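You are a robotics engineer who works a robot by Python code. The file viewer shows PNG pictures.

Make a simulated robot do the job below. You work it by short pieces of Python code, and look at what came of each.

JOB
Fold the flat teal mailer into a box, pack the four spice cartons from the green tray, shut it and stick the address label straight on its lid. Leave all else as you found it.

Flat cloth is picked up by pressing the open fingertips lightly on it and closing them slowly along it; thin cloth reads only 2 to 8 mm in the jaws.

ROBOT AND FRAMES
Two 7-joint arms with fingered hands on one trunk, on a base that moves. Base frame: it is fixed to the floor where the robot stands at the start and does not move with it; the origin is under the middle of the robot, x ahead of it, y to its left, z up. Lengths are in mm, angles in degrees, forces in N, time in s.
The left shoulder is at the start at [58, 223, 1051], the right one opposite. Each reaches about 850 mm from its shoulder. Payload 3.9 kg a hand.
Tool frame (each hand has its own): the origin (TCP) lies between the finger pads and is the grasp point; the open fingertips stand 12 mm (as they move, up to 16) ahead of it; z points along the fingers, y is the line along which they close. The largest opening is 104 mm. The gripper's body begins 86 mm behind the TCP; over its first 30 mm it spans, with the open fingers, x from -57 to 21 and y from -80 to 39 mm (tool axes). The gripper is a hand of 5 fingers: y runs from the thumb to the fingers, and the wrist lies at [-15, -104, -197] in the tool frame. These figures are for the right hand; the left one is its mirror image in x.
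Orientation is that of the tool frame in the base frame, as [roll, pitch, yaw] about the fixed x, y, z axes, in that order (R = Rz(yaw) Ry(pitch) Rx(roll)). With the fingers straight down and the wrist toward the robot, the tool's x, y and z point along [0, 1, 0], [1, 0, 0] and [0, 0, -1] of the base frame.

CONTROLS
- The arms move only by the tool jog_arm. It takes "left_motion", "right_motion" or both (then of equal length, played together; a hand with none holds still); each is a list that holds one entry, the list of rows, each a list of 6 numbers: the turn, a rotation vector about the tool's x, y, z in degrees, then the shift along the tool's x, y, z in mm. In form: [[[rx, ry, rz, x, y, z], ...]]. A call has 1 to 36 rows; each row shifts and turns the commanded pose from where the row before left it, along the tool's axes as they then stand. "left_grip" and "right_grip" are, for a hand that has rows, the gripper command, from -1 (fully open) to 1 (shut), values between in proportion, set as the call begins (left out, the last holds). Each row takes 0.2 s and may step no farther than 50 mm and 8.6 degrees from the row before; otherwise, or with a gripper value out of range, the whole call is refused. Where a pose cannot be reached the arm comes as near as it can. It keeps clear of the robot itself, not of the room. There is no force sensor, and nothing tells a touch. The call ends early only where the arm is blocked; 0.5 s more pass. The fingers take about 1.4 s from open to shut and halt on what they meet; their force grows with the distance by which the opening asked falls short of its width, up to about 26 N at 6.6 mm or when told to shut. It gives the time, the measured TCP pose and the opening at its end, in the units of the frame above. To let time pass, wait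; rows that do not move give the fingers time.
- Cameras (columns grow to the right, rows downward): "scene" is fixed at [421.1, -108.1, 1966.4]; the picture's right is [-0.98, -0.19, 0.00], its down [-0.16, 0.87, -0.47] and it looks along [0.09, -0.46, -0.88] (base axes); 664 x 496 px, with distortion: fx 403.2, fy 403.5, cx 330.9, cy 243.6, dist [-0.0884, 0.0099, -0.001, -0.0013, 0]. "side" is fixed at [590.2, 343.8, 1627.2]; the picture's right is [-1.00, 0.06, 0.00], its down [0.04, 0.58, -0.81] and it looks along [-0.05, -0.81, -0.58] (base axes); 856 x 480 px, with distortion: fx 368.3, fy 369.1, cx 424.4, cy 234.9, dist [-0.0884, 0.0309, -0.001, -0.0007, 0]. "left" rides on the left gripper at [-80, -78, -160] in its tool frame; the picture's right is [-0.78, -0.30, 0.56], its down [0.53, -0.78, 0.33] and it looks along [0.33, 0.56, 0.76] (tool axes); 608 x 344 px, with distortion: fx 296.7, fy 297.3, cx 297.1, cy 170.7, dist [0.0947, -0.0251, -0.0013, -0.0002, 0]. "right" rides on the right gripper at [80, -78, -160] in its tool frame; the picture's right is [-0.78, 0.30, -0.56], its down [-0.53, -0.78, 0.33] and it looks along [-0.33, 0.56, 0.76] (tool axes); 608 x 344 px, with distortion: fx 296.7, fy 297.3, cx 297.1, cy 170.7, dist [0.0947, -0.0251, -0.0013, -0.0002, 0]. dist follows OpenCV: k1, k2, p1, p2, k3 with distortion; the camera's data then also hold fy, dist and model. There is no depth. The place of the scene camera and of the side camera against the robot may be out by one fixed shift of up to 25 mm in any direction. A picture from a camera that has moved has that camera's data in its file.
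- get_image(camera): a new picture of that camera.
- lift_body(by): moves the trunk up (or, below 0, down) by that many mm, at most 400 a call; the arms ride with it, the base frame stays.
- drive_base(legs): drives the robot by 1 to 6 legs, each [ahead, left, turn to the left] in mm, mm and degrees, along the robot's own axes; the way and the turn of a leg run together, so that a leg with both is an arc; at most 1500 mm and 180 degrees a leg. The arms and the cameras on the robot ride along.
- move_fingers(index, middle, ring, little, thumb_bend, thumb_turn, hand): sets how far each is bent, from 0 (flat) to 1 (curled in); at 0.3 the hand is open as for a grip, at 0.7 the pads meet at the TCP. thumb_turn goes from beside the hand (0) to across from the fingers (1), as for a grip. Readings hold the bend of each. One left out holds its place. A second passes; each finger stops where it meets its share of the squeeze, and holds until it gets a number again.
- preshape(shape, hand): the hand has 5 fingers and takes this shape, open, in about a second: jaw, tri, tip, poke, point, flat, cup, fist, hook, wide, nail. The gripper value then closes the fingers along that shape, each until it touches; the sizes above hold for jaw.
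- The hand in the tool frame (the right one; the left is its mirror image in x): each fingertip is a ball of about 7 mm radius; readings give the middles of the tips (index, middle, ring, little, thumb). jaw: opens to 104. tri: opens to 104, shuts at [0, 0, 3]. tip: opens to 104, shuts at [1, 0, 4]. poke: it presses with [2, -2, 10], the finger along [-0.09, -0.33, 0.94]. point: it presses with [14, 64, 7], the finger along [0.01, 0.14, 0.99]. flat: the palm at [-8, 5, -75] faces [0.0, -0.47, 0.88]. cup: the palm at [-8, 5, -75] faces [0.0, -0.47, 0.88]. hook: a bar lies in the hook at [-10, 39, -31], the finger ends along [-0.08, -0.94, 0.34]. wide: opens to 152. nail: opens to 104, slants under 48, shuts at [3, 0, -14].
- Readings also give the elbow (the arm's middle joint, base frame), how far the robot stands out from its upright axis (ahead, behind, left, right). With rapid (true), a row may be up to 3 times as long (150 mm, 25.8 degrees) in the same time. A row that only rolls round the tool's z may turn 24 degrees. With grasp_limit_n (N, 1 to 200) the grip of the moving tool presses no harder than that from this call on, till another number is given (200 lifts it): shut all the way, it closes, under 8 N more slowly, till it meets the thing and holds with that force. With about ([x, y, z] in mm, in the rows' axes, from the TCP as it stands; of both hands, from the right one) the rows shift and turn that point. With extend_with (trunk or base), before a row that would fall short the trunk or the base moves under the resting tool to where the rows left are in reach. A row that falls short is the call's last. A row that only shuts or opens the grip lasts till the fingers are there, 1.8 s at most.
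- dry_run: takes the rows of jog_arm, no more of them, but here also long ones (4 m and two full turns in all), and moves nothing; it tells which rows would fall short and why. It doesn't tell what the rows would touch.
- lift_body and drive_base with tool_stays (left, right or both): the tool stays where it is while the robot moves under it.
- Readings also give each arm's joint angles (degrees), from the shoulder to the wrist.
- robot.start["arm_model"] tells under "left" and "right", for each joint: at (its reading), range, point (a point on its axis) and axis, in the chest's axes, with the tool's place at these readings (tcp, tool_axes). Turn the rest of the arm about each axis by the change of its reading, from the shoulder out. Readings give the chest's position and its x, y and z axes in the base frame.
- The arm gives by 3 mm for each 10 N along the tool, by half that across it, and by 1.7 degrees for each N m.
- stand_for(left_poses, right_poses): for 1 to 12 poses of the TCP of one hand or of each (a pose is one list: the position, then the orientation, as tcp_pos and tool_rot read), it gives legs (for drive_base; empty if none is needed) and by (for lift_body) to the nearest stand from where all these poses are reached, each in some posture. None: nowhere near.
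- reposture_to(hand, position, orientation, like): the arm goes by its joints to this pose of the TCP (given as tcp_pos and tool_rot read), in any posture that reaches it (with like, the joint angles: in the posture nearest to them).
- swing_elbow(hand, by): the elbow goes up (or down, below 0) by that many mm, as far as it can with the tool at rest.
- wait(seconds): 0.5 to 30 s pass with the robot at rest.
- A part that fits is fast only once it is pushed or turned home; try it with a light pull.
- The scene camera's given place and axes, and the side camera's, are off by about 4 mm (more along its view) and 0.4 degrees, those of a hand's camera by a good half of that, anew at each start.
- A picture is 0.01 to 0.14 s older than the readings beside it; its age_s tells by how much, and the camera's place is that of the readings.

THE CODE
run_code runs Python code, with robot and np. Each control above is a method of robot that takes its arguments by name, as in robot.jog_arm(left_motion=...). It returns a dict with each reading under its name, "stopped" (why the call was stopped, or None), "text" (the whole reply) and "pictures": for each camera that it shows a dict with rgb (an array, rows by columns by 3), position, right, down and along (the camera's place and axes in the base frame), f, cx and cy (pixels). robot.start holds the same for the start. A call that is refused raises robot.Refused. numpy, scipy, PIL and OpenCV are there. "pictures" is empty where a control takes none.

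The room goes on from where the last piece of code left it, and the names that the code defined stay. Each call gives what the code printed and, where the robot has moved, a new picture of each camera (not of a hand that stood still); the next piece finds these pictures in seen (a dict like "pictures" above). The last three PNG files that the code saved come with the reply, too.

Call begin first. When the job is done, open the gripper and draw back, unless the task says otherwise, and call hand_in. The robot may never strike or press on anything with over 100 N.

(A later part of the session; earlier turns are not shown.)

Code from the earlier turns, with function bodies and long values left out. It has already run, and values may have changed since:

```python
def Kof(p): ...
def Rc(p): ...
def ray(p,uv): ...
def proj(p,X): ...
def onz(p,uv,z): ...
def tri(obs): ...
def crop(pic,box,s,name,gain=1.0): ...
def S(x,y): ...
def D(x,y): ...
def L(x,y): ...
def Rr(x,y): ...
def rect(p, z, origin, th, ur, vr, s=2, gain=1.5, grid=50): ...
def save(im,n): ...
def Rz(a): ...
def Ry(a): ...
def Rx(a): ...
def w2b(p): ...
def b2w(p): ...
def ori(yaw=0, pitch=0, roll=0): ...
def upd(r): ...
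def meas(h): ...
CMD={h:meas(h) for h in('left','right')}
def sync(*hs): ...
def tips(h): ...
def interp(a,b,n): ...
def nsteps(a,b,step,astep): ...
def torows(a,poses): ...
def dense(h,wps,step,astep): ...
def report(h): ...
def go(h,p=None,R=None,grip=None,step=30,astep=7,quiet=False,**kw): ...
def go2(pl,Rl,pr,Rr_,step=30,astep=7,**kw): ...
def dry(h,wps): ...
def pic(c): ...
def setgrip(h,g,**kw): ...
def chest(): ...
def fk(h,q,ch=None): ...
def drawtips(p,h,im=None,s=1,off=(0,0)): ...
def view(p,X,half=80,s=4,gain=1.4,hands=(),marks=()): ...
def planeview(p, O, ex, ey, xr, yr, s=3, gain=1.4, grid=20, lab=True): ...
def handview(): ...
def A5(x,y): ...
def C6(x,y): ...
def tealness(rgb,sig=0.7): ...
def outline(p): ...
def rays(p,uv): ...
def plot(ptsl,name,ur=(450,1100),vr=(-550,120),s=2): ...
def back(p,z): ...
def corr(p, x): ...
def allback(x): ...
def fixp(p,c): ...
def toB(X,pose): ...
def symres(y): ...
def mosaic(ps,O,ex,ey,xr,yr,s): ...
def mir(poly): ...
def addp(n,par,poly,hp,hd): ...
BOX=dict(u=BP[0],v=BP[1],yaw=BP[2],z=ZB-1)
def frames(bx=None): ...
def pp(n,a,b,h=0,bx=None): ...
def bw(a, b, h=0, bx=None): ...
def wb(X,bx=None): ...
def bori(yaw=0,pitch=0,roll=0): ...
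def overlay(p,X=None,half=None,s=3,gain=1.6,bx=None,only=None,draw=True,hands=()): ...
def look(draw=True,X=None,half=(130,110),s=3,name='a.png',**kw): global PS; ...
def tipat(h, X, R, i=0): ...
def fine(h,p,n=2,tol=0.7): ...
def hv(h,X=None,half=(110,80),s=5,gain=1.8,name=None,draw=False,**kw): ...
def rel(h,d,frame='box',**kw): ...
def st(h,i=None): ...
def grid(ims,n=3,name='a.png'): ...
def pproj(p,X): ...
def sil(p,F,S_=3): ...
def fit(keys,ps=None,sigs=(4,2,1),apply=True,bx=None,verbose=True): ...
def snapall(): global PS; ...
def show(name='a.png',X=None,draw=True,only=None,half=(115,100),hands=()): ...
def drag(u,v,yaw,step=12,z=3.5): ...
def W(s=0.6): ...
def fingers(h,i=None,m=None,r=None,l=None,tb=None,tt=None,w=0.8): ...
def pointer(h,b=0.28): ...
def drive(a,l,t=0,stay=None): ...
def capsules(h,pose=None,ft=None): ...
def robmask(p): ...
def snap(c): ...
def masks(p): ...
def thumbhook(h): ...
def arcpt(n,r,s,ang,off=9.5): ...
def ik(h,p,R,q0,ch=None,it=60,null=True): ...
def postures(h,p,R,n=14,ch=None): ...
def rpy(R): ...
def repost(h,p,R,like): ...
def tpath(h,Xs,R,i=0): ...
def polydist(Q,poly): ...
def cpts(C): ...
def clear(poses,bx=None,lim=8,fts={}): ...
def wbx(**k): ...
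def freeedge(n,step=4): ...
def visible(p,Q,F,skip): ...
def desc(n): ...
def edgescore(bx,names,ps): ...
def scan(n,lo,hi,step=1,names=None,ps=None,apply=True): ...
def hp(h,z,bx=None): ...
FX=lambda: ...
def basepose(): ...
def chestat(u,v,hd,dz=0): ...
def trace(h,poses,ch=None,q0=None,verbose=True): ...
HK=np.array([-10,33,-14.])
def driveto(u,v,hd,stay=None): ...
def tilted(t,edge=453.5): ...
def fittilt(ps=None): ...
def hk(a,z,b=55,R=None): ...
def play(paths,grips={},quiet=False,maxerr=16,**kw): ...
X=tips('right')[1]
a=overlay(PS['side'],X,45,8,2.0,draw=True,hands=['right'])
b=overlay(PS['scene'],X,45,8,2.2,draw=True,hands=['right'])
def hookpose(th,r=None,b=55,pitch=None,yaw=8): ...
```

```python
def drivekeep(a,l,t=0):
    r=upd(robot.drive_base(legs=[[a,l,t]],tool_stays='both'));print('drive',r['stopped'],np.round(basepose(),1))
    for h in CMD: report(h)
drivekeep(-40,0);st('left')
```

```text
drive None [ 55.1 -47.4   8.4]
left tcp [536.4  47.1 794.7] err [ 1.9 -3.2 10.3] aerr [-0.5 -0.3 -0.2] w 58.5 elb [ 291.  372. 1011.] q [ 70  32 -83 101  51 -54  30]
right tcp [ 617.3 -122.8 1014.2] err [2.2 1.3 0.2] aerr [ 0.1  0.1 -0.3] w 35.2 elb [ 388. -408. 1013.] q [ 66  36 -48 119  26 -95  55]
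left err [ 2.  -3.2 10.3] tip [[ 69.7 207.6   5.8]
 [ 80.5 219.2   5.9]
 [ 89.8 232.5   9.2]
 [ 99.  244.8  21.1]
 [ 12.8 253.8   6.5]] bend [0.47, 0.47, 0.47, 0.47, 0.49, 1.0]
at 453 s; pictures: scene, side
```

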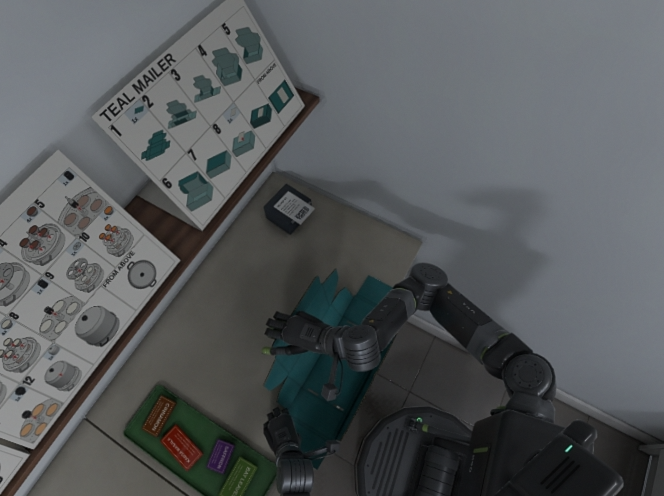

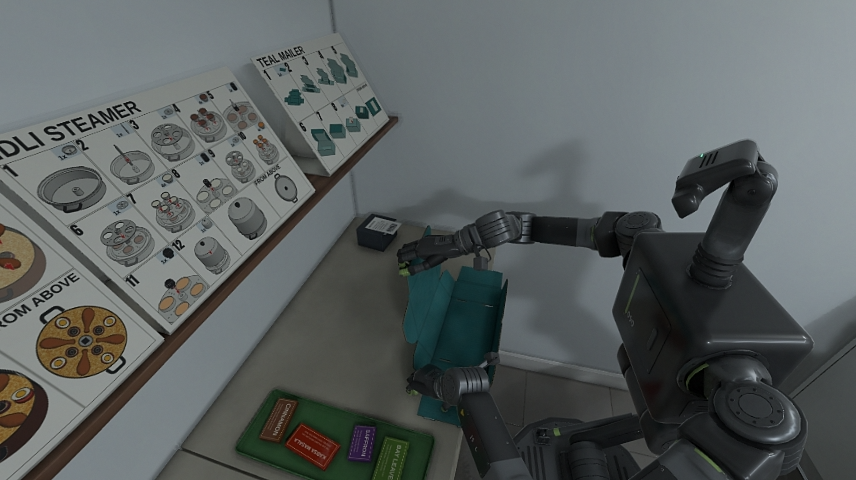

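```python
def hookpose(th,r=None,b=None,pitch=None,yaw=8):
    r=np.interp(th,[75,95,150],[266,270,268]) if r is None else r
    b=np.interp(th,[75,95],[55,62]) if b is None else b
    R_=bori(yaw,np.interp(th,[75,95,145],[20,22,0]) if pitch is None else pitch)
    return pp('B',76+r,b,-8.5,wbx(lid=0,tuck=0,B=th))-R_@HK,R_
for t in(100,120,135,146): print(t,clear({'left':meas('left'),'right':hookpose(t)},wbx(B=t-18,lid=25,tuck=4),lim=14))
for bp in((-100,-65,0),(-120,-70,-3)):
    ch=chestat(*bp);trace('right',[hookpose(t) for t in(75,100,125,146)],ch);trace('left',[meas('left')],ch)
```

```text
100 l.f0-eBL:0 l.f1-eBL:13 l.f0-oL:2 l.f1-oL:13 l.f0-sL:-2 l.f1-sL:7 l.f0-iL:-2 l.f2-iL:10 l.f1-iL:0 l.th-iL:-5 l.f0-table:3 l.f2-table:6 l.f1-table:3 l.th-table:0 r.f0-tuck:1 r.f3-tuck:0 r.f2-tuck:2 r.f1-tuck:6 HANDS cam-th:146
120 l.f0-eBL:5 l.f0-oL:2 l.f1-oL:13 l.f0-sL:-2 l.f1-sL:7 l.f0-iL:-2 l.f2-iL:10 l.f1-iL:0 l.th-iL:-5 l.f0-table:3 l.f2-table:6 l.f1-table:3 l.th-table:0 r.f0-tuck:2 r.f3-tuck:10 r.f2-tuck:3 r.f1-tuck:3 HANDS cam-th:94
135 l.f0-eBL:7 l.f0-oL:2 l.f1-oL:13 l.f0-sL:-2 l.f1-sL:7 l.f0-iL:-2 l.f2-iL:10 l.f1-iL:0 l.th-iL:-5 l.f0-table:3 l.f2-table:6 l.f1-table:3 l.th-table:0 r.f0-tuck:3 r.f2-tuck:3 r.f1-tuck:1 HANDS cam-th:72
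146 l.f0-eBL:8 l.f0-oL:2 l.f1-oL:13 l.f0-sL:-2 l.f1-sL:7 l.f0-iL:-2 l.f2-iL:10 l.f1-iL:0 l.th-iL:-5 l.f0-table:3 l.f2-table:6 l.f1-table:3 l.th-table:0 r.f0-tuck:4 r.f2-tuck:4 r.f1-tuck:0 HANDS cam-th:76
right [ 82.  16. -61.  70.  32. -65.  43.] e 0 0 m 39 elb [ 245. -360. 1072.]
right [ 88.  28. -73. 101.  36. -78.  63.] e 0 0 m 37 elb [ 227. -422. 1102.]
right [101.  32. -89. 118.  52. -83.  82.] e 0 0 m 26 elb [ 215. -445. 1162.]
right [ 99.  32. -96. 127.  54. -85.  92.] e 0 0 m 17 elb [ 218. -442. 1152.]
left [ 69.  27. -70.  67.  66. -51.   2.] e 0 0 m 50 elb [ 207.  289. 1007.]
right [ 85.   8. -63.  58.  35. -59.  39.] e 0 0 m 31 elb [ 220. -338. 1087.]
right [ 88.  21. -72.  93.  36. -75.  59.] e 0 0 m 40 elb [ 203. -410. 1099.]
right [ 99.  27. -87. 111.  51. -81.  77.] e 0 0 m 33 elb [ 190. -440. 1152.]
right [ 98.  28. -94. 120.  54. -82.  87.] e 0 0 m 24 elb [ 190. -442. 1145.]
left [ 70.  29. -69.  64.  68. -50.  -1.] e 0 0 m 52 elb [ 201.  280. 1011.]
at 453 s; pictures: none, as the robot has not moved
```

```python
rel('left',[0,0,4]);rel('left',[-8,14,0],step=3);rel('left',[0,0,-4]);st('left')
drivekeep(0,0,-9);drivekeep(-160,-20)
snapall();fit(['u','v','yaw','B','lid'],sigs=(2,1))
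play({'right':[hookpose(t) for t in np.arange(77.5,121,2.5)]});st('left',0)
BOX.update(B=102,lid=25,tuck=4)
snapall();fit(['u','v','yaw','B','lid','tuck'],sigs=(6,3,1));show(X=bw(0,0,100))
print(wb(tips('right')[0]),wb(pp('tuck',370,70,0)))
```

```text
left err [ 2.5 -2.6  9.1] tip [[ 62.4 221.3   4.5]
 [ 73.  233.9   4.7]
 [ 82.3 247.2   8. ]
 [ 91.5 259.5  19.8]
 [  4.1 267.4   4. ]] bend [0.47, 0.47, 0.47, 0.47, 0.47, 1.0]
drive None [ 50.8 -50.1  -0.8]
left tcp [529.1  61.2 795.4] err [ 2.4 -3.3 11. ] aerr [-0.3  0.2 -0.2] w 62.6 elb [ 305.  398. 1027.] q [ 67  47 -82 111  48 -54  36]
right tcp [ 618.  -123.1 1015. ] err [2.9 1.  1. ] aerr [-0.   0.4 -0.8] w 35.0 elb [ 360. -400. 1012.] q [ 69  25 -52 111  25 -91  52]
drive None [-103.9  -64.3   -1.1]
left tcp [532.7  59.9 795.4] err [ 6.  -4.6 11. ] aerr [-0.2  0.5 -0.3] w 61.0 elb [ 210.  303. 1033.] q [ 74  31 -79  69  72 -47   4]
right tcp [ 618.7 -123.8 1014.5] err [3.6 0.3 0.5] aerr [ 0.1  0.3 -1. ] w 35.0 elb [ 239. -340. 1058.] q [ 79  11 -53  67  27 -67  38]
fit {'u': 456.5, 'v': -178.5, 'yaw': -6.0, 'B': 60.5, 'lid': 12.6} info [12.4  8.7 15.8 15.9 10.3] cost 6139
right tcp [ 387.2  -98.4 1005.7] err [5.1 4.1 4. ] aerr [ 0.1 -0.2 -1.3] w 34.6 elb [ 222. -363. 1008.] q [  70   15  -54  116   26 -111   61]
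left err [ 6.5 -4.  11.5] tip [ 80.  221.7   6.1] bend [0.47, 0.47, 0.47, 0.47, 0.47, 1.0]
fit {'u': 435.7, 'v': -178.6, 'yaw': -0.4, 'B': 99.0, 'lid': 22.4, 'tuck': -9.4} info [11.8  7.5 13.8 20.6 12.7  2.3] cost 3775
[-18.   88.4 242.4] [-39.3  70.  265.2]
at 466 s; pictures: scene, right, left, side, a.png
```

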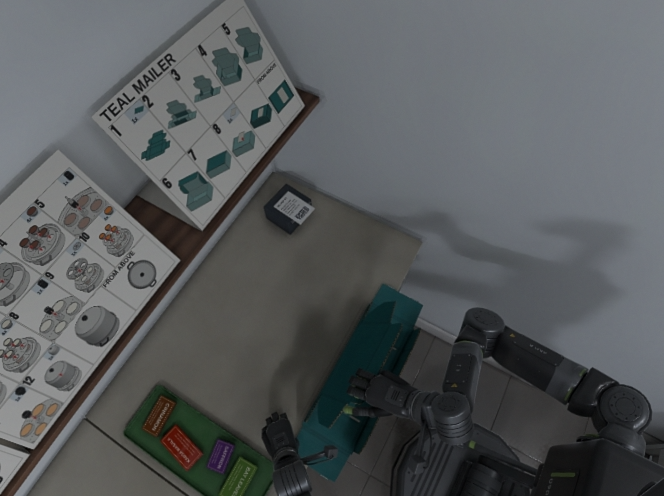

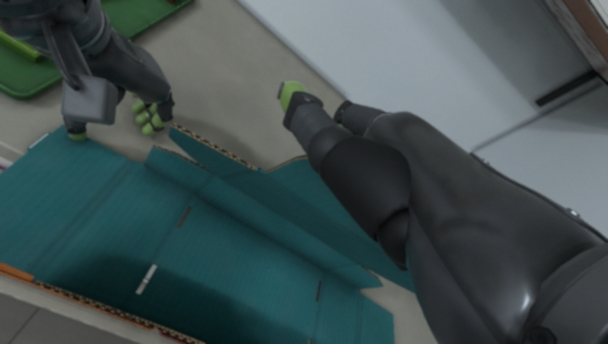

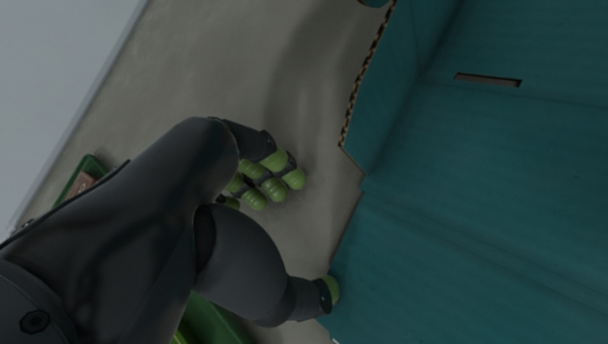

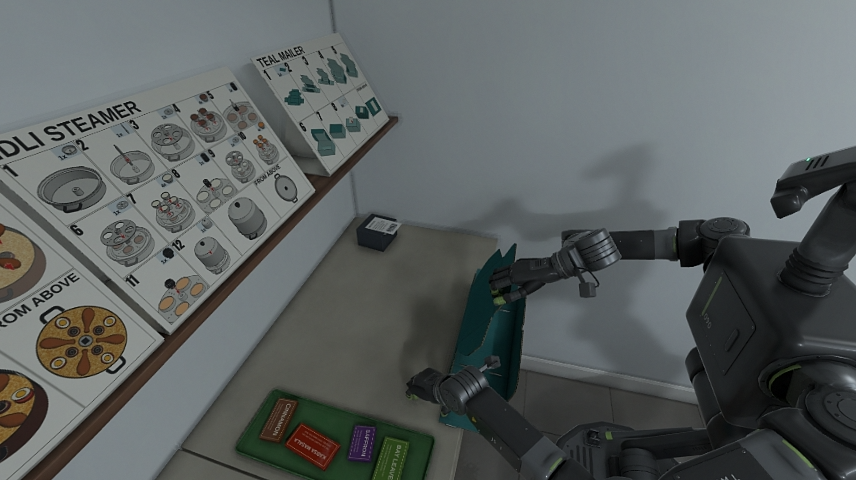

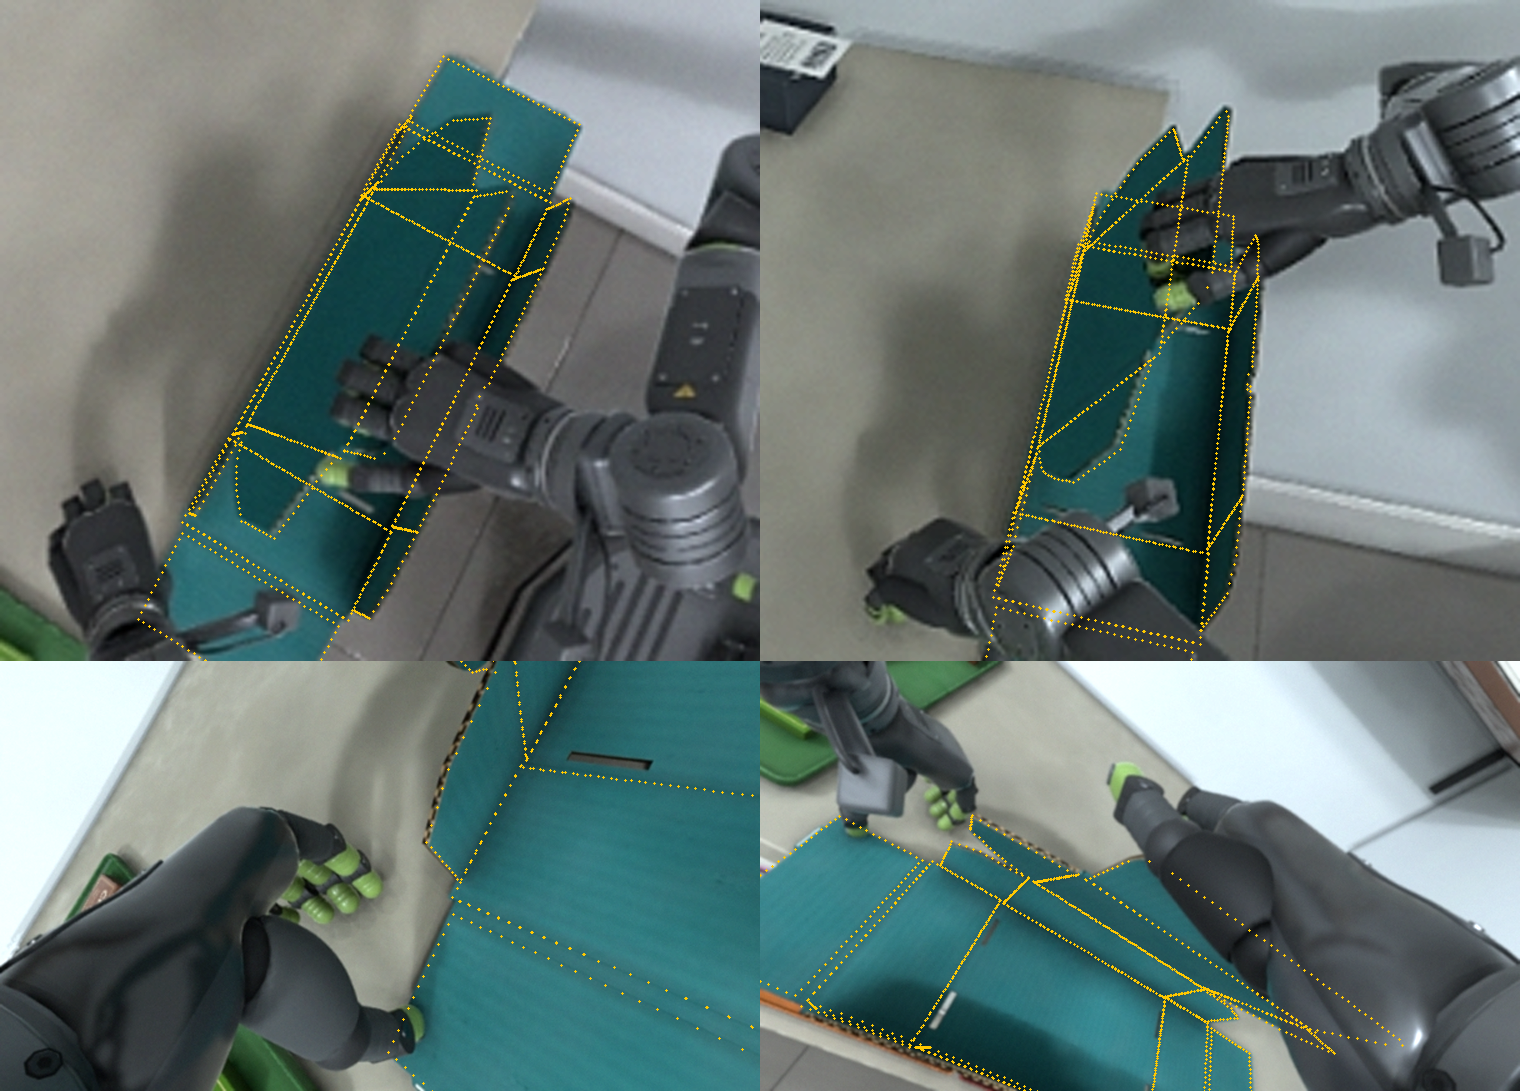

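```python
print(wb(tips('left')))
sync('left');rel('left',[0,0,-6],step=3);st('left')
sync('right')
def hookpose2(th,r=268,b=70,pitch=15,yaw=8):
    R_=bori(yaw,pitch);return pp('B',76+r,b,-8.5,wbx(lid=0,tuck=0,B=th))-R_@HK,R_
print(wb(CMD['right'][0]),wb(hookpose2(110)[0]))
play({'right':[hookpose2(t,np.interp(t,[95,110],[270,262])) for t in np.arange(108,79,-2.)]})
BOX.update(B=72,lid=8,tuck=0)
snapall();fit(['u','v','yaw','B','lid','tuck'],sigs=(6,3,1));show(X=bw(50,0,100));st('left')
print(wb(tips('right')[0]),wb(pp('tuck',370,70,0)))
```

```text
[[122.  213.1   6.1]
 [132.2 226.    6.4]
 [141.7 239.1   9.7]
 [151.3 251.2  21.5]
 [ 65.5 261.7   8. ]]
left err [-0.2 -1.6  5.2] tip [[121.8 211.5   5.3]
 [131.9 224.4   5.6]
 [141.5 237.5   8.8]
 [151.1 249.6  20.6]
 [ 64.  260.2   6.7]] bend [0.47, 0.47, 0.47, 0.47, 0.47, 1.0]
[-50.9  81.3 221.2] [-37.   76.  231.7]
right tcp [ 538.3 -104.9 1023.8] err [ 0.2 -1.6 -3. ] aerr [0.3 0.4 0.1] w 35.2 elb [ 232. -355. 1045.] q [ 76  14 -51  85  29 -83  42]
fit {'u': 431.9, 'v': -178.8, 'yaw': -1.0, 'B': 73.3, 'lid': 10.2, 'tuck': -0.6} info [11.2  8.7 14.  18.2 11.6  2. ] cost 4418
left err [-0.3 -1.7  4.9] tip [[123.3 212.9   5. ]
 [133.3 225.9   5.2]
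 [142.7 239.1   8.5]
 [152.2 251.3  20.2]
 [ 65.  261.    6.5]] bend [0.47, 0.47, 0.47, 0.47, 0.47, 1.0]
[133.   88.1 261.5] [123.3  70.  288.3]
at 471 s; pictures: scene, right, side, a.png
```

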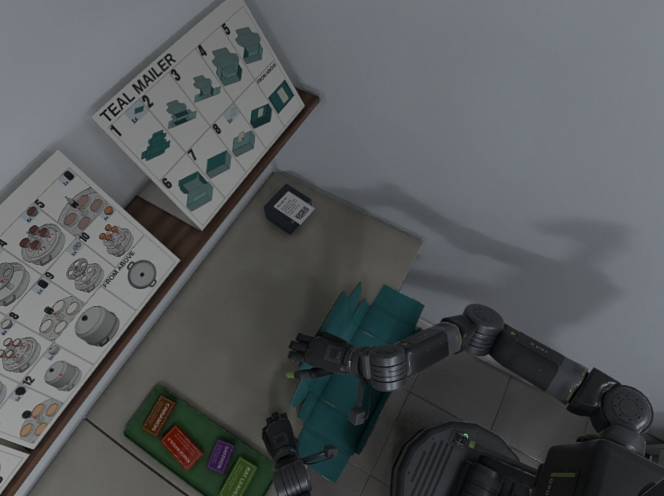

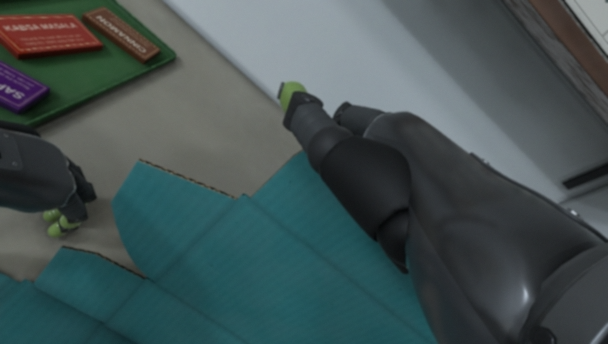

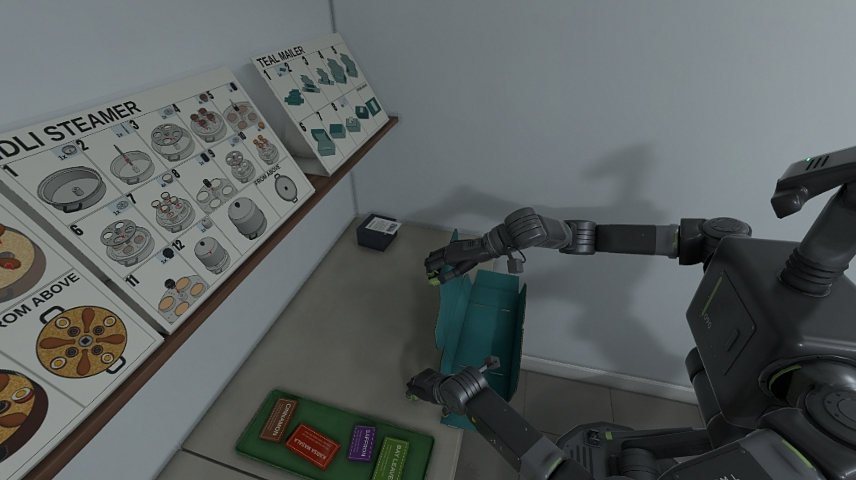

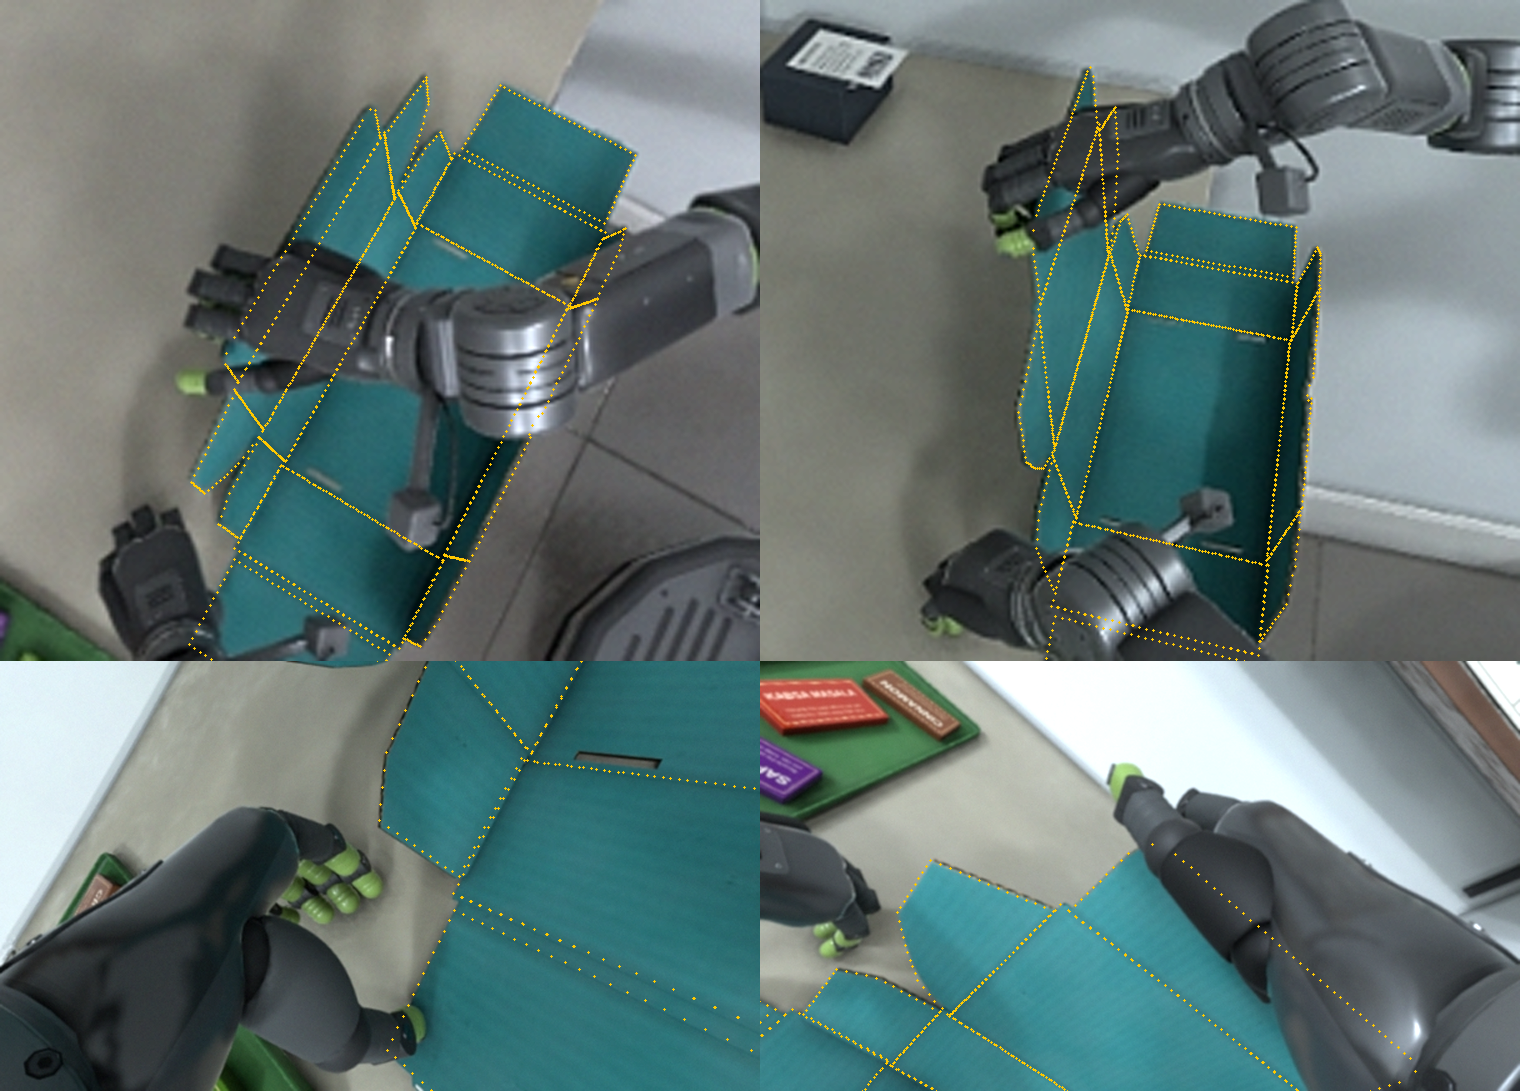

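```python
play({'right':[hookpose2(t,270) for t in np.arange(78,61,-2.)]})
BOX.update(B=68,lid=3)
snapall();fit(['u','v','yaw','B','lid','tuck'],sigs=(4,2,1));print(wb(tips('right')[0]),wb(pp('tuck',370,70,0)));show(X=bw(50,0,100))
```

```text
right tcp [ 614.  -108.4  991.6] err [-0.1 -2.4 -5.1] aerr [0.3 0.5 0.2] w 35.2 elb [ 240. -315. 1053.] q [ 78   7 -51  62  28 -69  34]
fit {'u': 428.5, 'v': -176.9, 'yaw': -1.4, 'B': 57.1, 'lid': 10.5, 'tuck': -0.9} info [13.  12.1 18.5 19.8 11.5  1.3] cost 5508
[210.3  84.6 229.2] [201.4  70.  263.9]
at 474 s; pictures: scene, right, side, a.png
```

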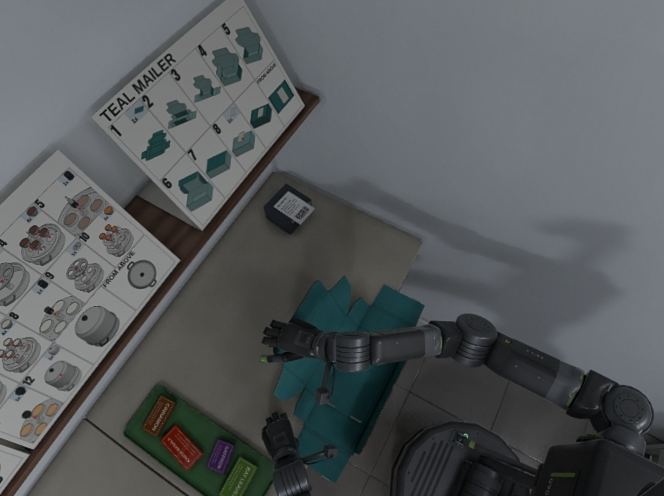

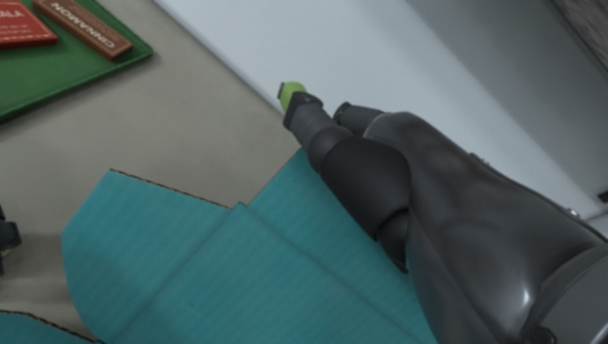

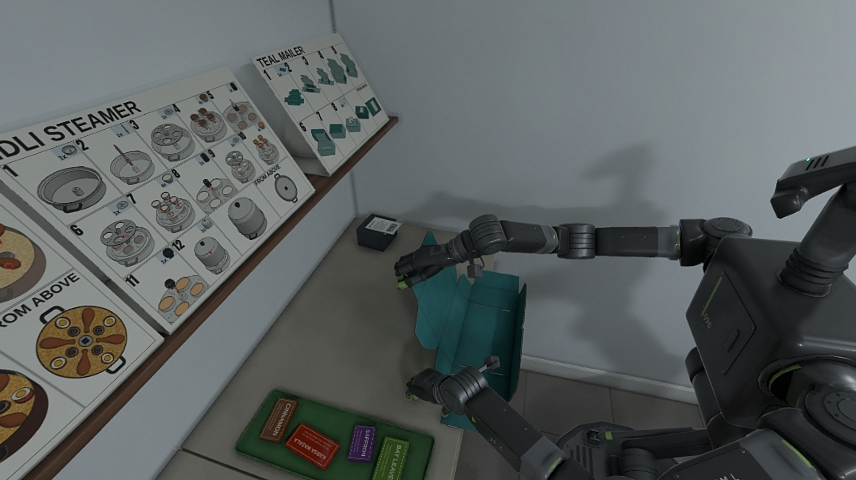

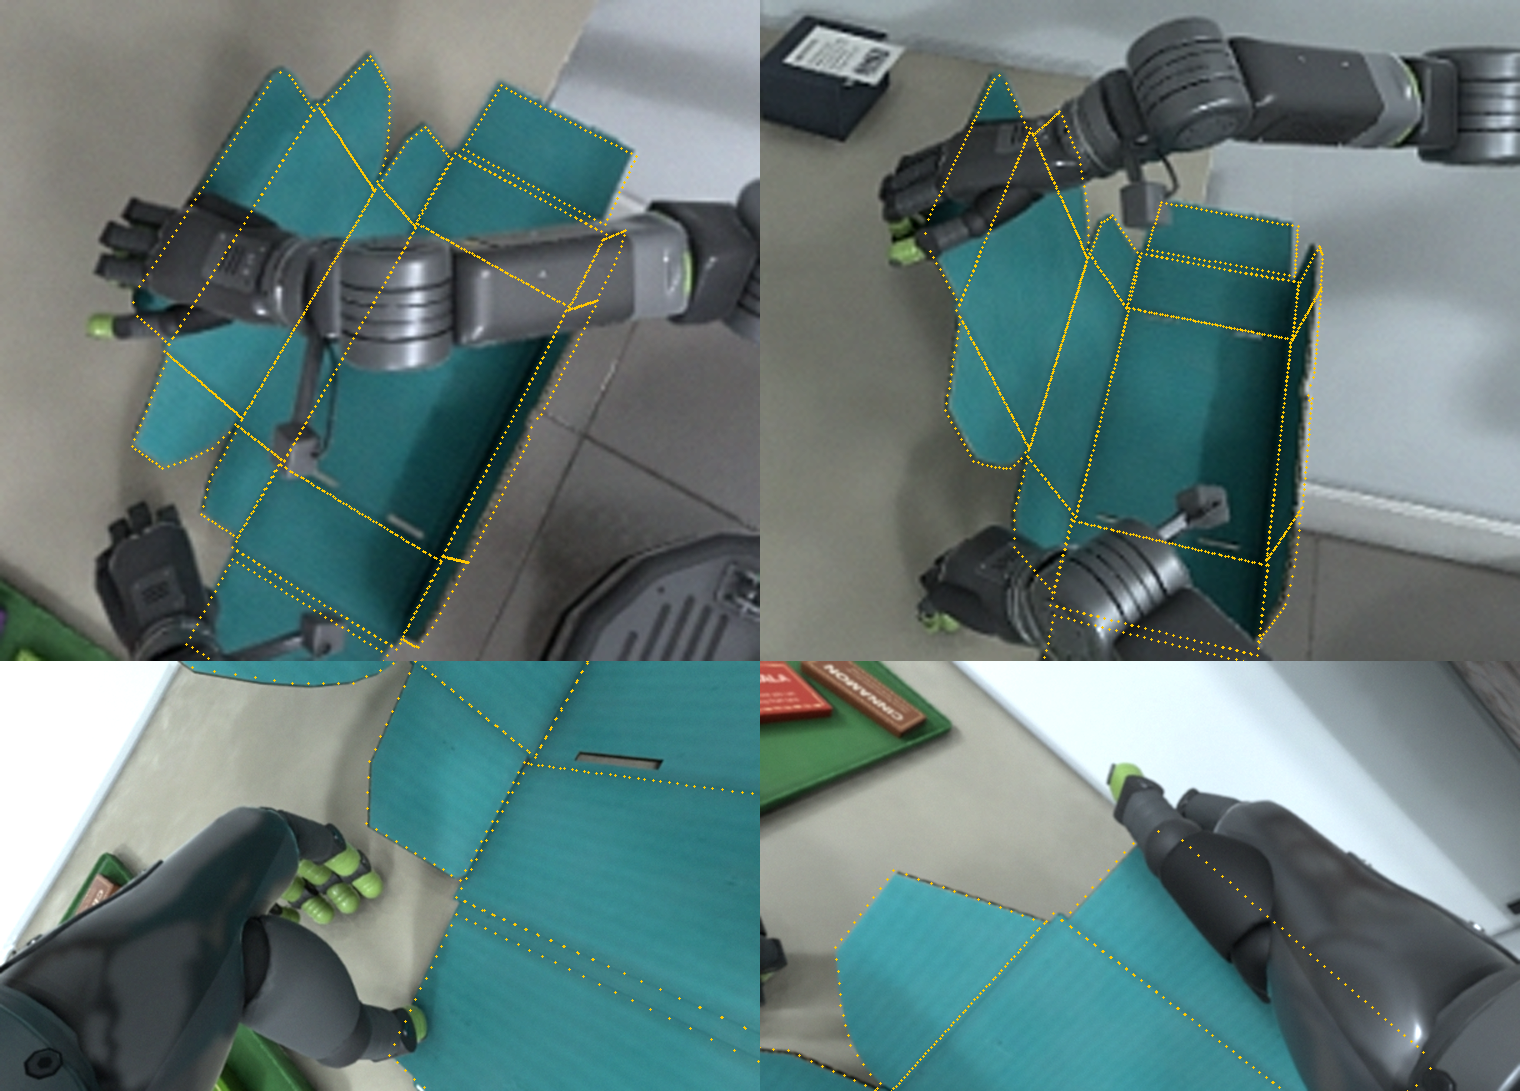

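```python
rel('right',[12,0,18],step=5);rel('right',[12,0,25],step=5);rel('right',[0,0,35],step=10)
go('right',bw(-30,-100,330),bori(10,10),quiet=True)
snapall();fit(['u','v','yaw','B','lid','tuck'],sigs=(6,3,1));scan('F',60,95,0.5);show(X=bw(50,0,100))
```

```text
fit {'u': 433.3, 'v': -178.4, 'yaw': -0.5, 'B': 58.9, 'lid': 6.4, 'tuck': 3.9} info [11.  10.8 15.3 14.4  8.7  2.2] cost 7764
scan F [(78.0, 16.8), (80.5, 16.7), (90.5, 10.1)]
at 481 s; pictures: scene, right, side, a.png
```

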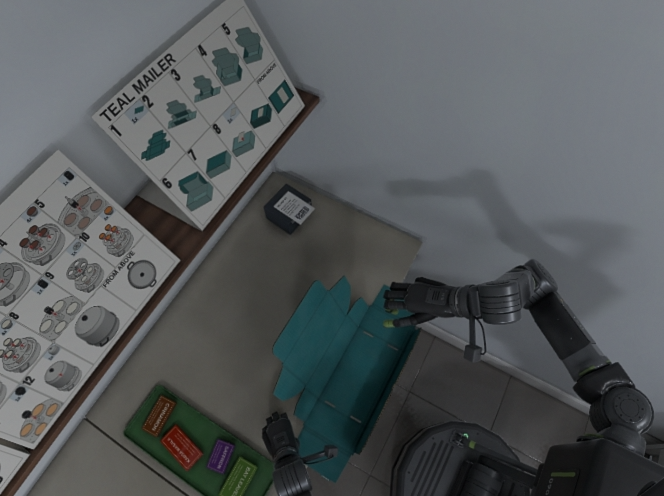

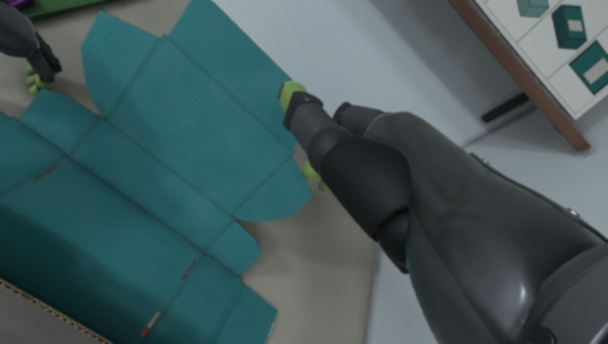

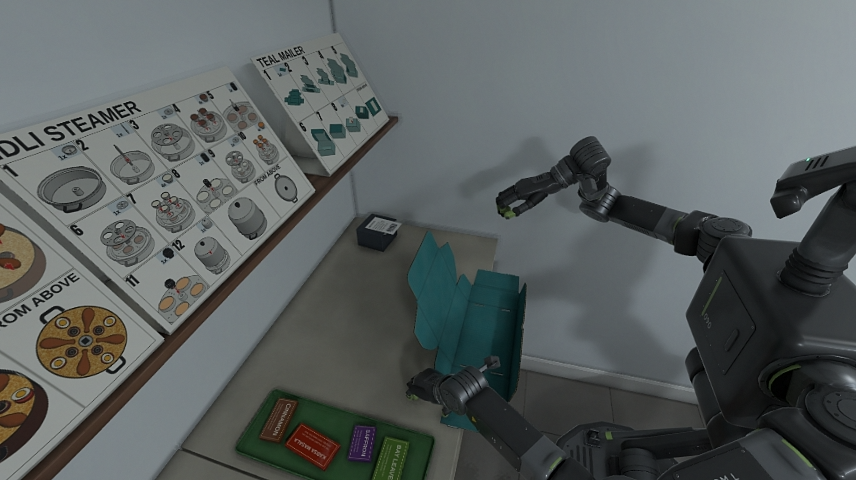

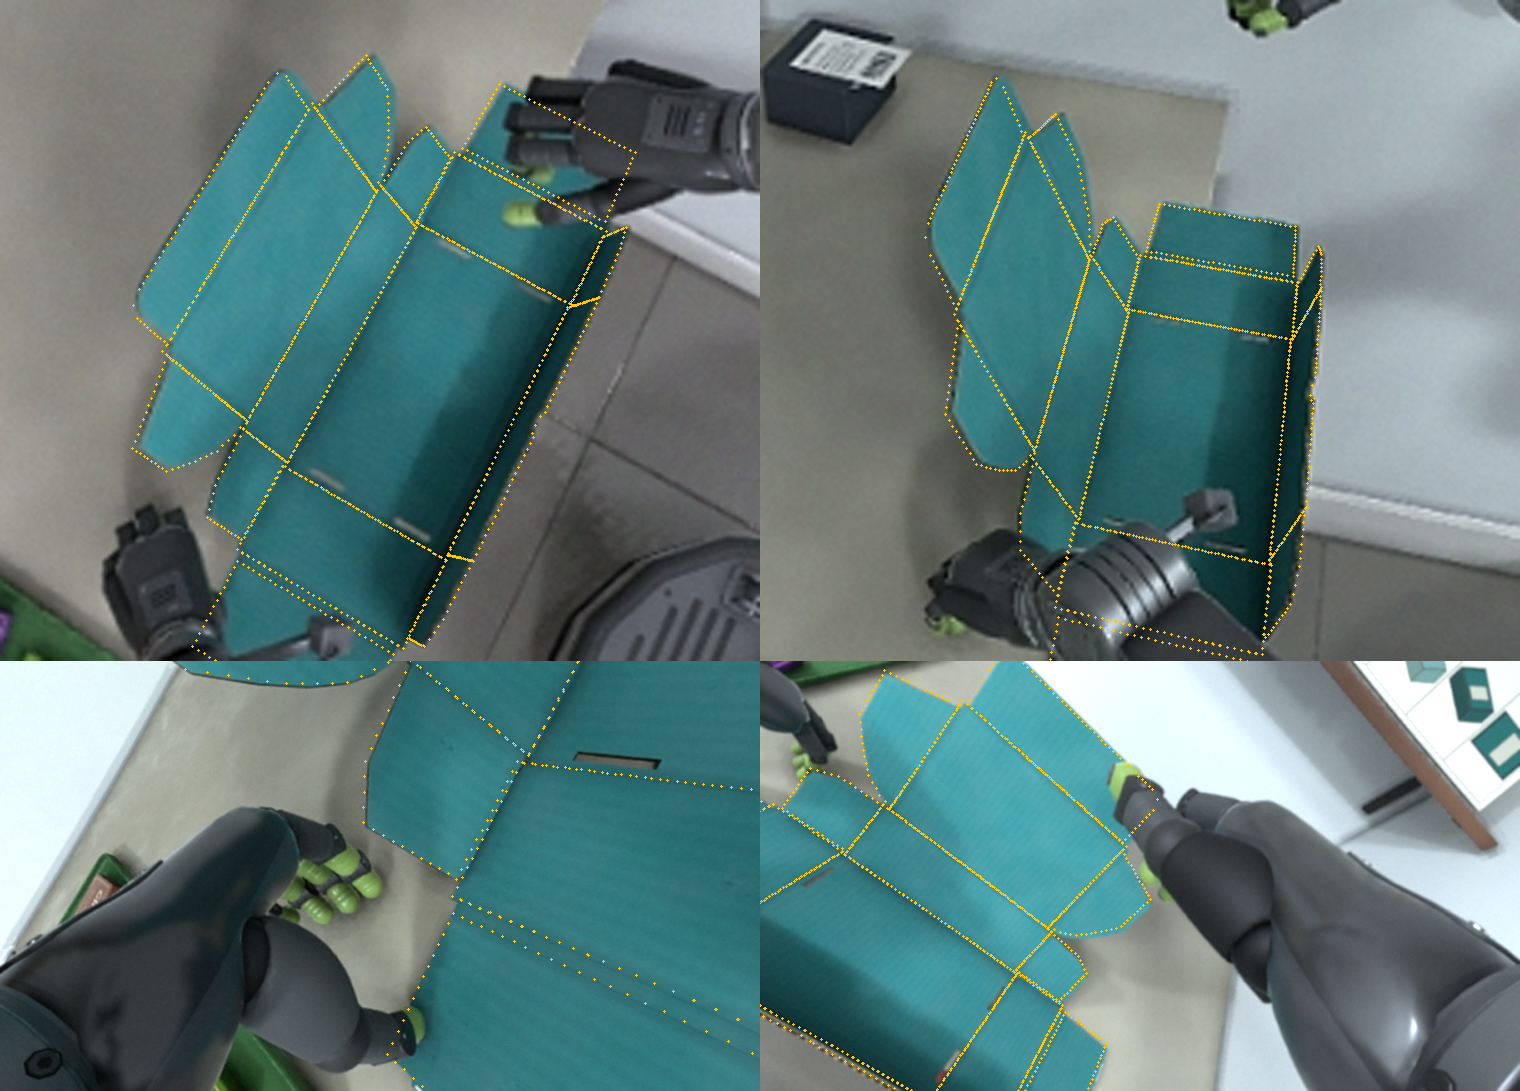

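```python
upd(robot.preshape(shape='jaw',hand='right'));setgrip('right',-1)
rel('left',[0,0,9],step=2);snapall();fit(['u','v','yaw','tp'],sigs=(2,1),apply=False)
rel('left',[0,0,12],step=3);rel('left',[0,0,110]);setgrip('left',-1)
HB={'left':(-108,105,-22),'right':(-108,-105,14)}
def hp(h,z,bx=None):
    bx=bx or BOX;a,b,y=HB[h];R_=ori(bx['yaw']+y,0)
    return bw(a,b,z,bx)-R_@np.array([0,-59,2.]),R_
snapall();fit(['u','v','yaw','B','lid'],FX(),sigs=(2,1))
for z in(125,45): print(clear({h:hp(h,z) for h in HB},lim=12))
for h in HB: trace(h,[hp(h,125),hp(h,45),hp(h,45,wbx(u=575))])
```

```text
fit {'u': 433.3, 'v': -179.6, 'yaw': -0.7, 'tp': 0.6} info [11.2 10.5 15.   7.9] cost 7279
fit {'u': 434.6, 'v': -180.6, 'yaw': -0.9, 'B': 63.0, 'lid': 1.8} info [3.3 2.2 3.7 9.7 7.1] cost 2235
HANDS cam-cam:25
l.th-F:2 l.th-eFL:9 r.th-F:1 r.th-eFR:8 HANDS cam-cam:25
left [ 88.  22. -87. 106.  52. -76.  65.] e 0 0 m 38 elb [ 245.  257. 1097.]
left [ 75.  21. -85. 103.  39. -73.  63.] e 0 0 m 41 elb [ 231.  254. 1027.]
left [ 76.  11. -77.  67.  48. -61.  38.] e 0 0 m 34 elb [ 244.  195. 1029.]
right [ 69.  55. -63. 118.  54. -75.  45.] e 0 0 m 26 elb [ 107. -548. 1053.]
right [ 61.  55. -68. 115.  44. -65.  47.] e 0 0 m 29 elb [  96. -546. 1024.]
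right [ 69.  37. -67.  80.  53. -60.  28.] e 0 0 m 55 elb [ 171. -475. 1020.]
at 492 s; pictures: scene, right, left, side
```

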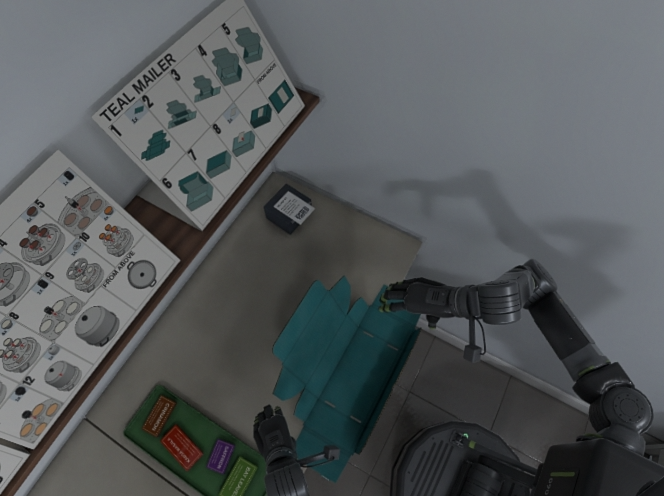

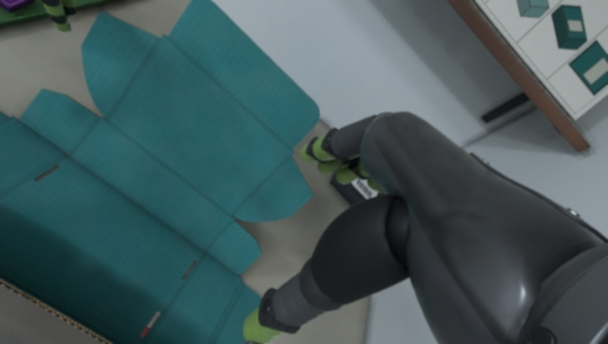

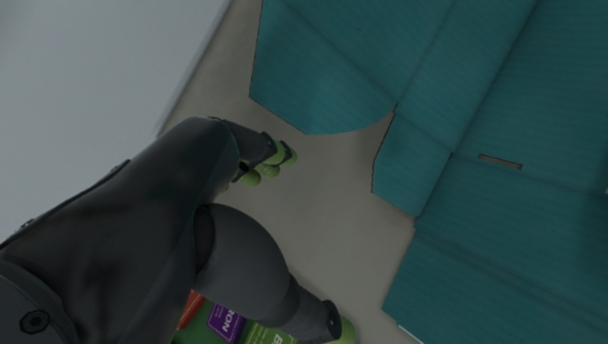

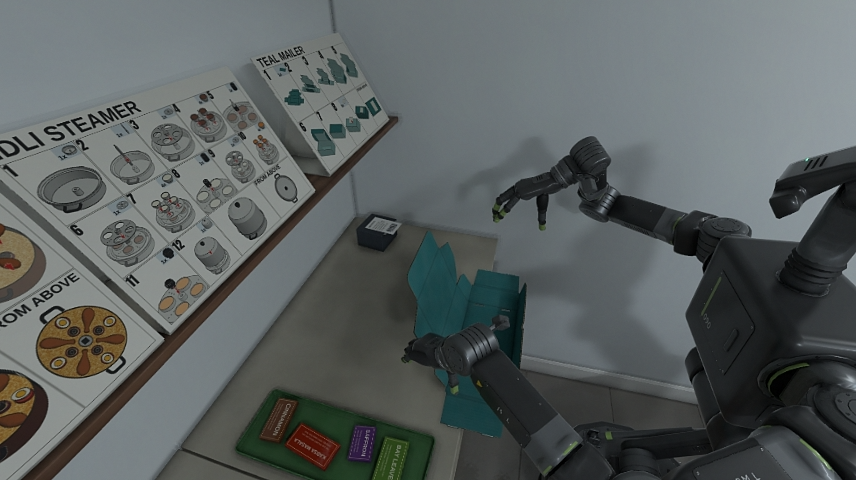

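```python
sync()
go('left',bw(-50,236,140),quiet=True)
HB={'left':(-114,108,-22),'right':(-114,-108,14)}
go2(*hp('left',130),*hp('right',130),quiet=True);go2(*hp('left',45),*hp('right',45),step=15,quiet=True)
drag(565,-181,-0.9,step=8,z=45)
BOX['u']=550
go2(CMD['left'][0]+[-15,0,0],None,CMD['right'][0]+[-15,0,0],None,quiet=True)
go2(CMD['left'][0]+[0,10,90],None,CMD['right'][0]+[0,-10,90],None,quiet=True)
go2(bw(-50,220,150),None,bw(-50,-190,170),None)
snapall();fit(['u','v','yaw','B','lid'],FX(),sigs=(6,3,1));scan('F',60,95,0.5);show(X=bw(50,0,100))
```

```text
left tcp [509.2 -93.7 833.8] err [2.1 0.5 1.4] aerr [ 0.1 -0.2 -0.2] w 97.2 elb [ 246.  211. 1050.] q [ 79  14 -83  72  50 -59  43]
right tcp [ 506.8 -275.2  832. ] err [-0.  -1.4 -0.4] aerr [ 0.  -0.1 -0.2] w 101.6 elb [ 151. -464.  973.] q [ 57  34 -48  85  44 -68  23]
left tcp [507.4  41.6 935.4] err [4.  1.8 0. ] aerr [-0.1 -0.2 -0.2] w 97.2 elb [ 215.  323. 1098.] q [ 87  34 -78  87  64 -65  32]
right tcp [ 494.9 -372.1  955.3] err [-2.2 -1.9 -0.1] aerr [ 0.  -0.2 -0.2] w 101.6 elb [ 136. -515. 1032.] q [ 66  45 -40  87  58 -79  12]
fit {'u': 550.1, 'v': -181.7, 'yaw': -0.0, 'B': 66.8, 'lid': -2.5} info [3.4 2.2 3.8 8.8 6.2] cost 2665
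scan F [(83.0, 70.5), (67.0, 28.3), (71.0, 25.5)]
at 505 s; pictures: scene, right, left, side, a.png
```

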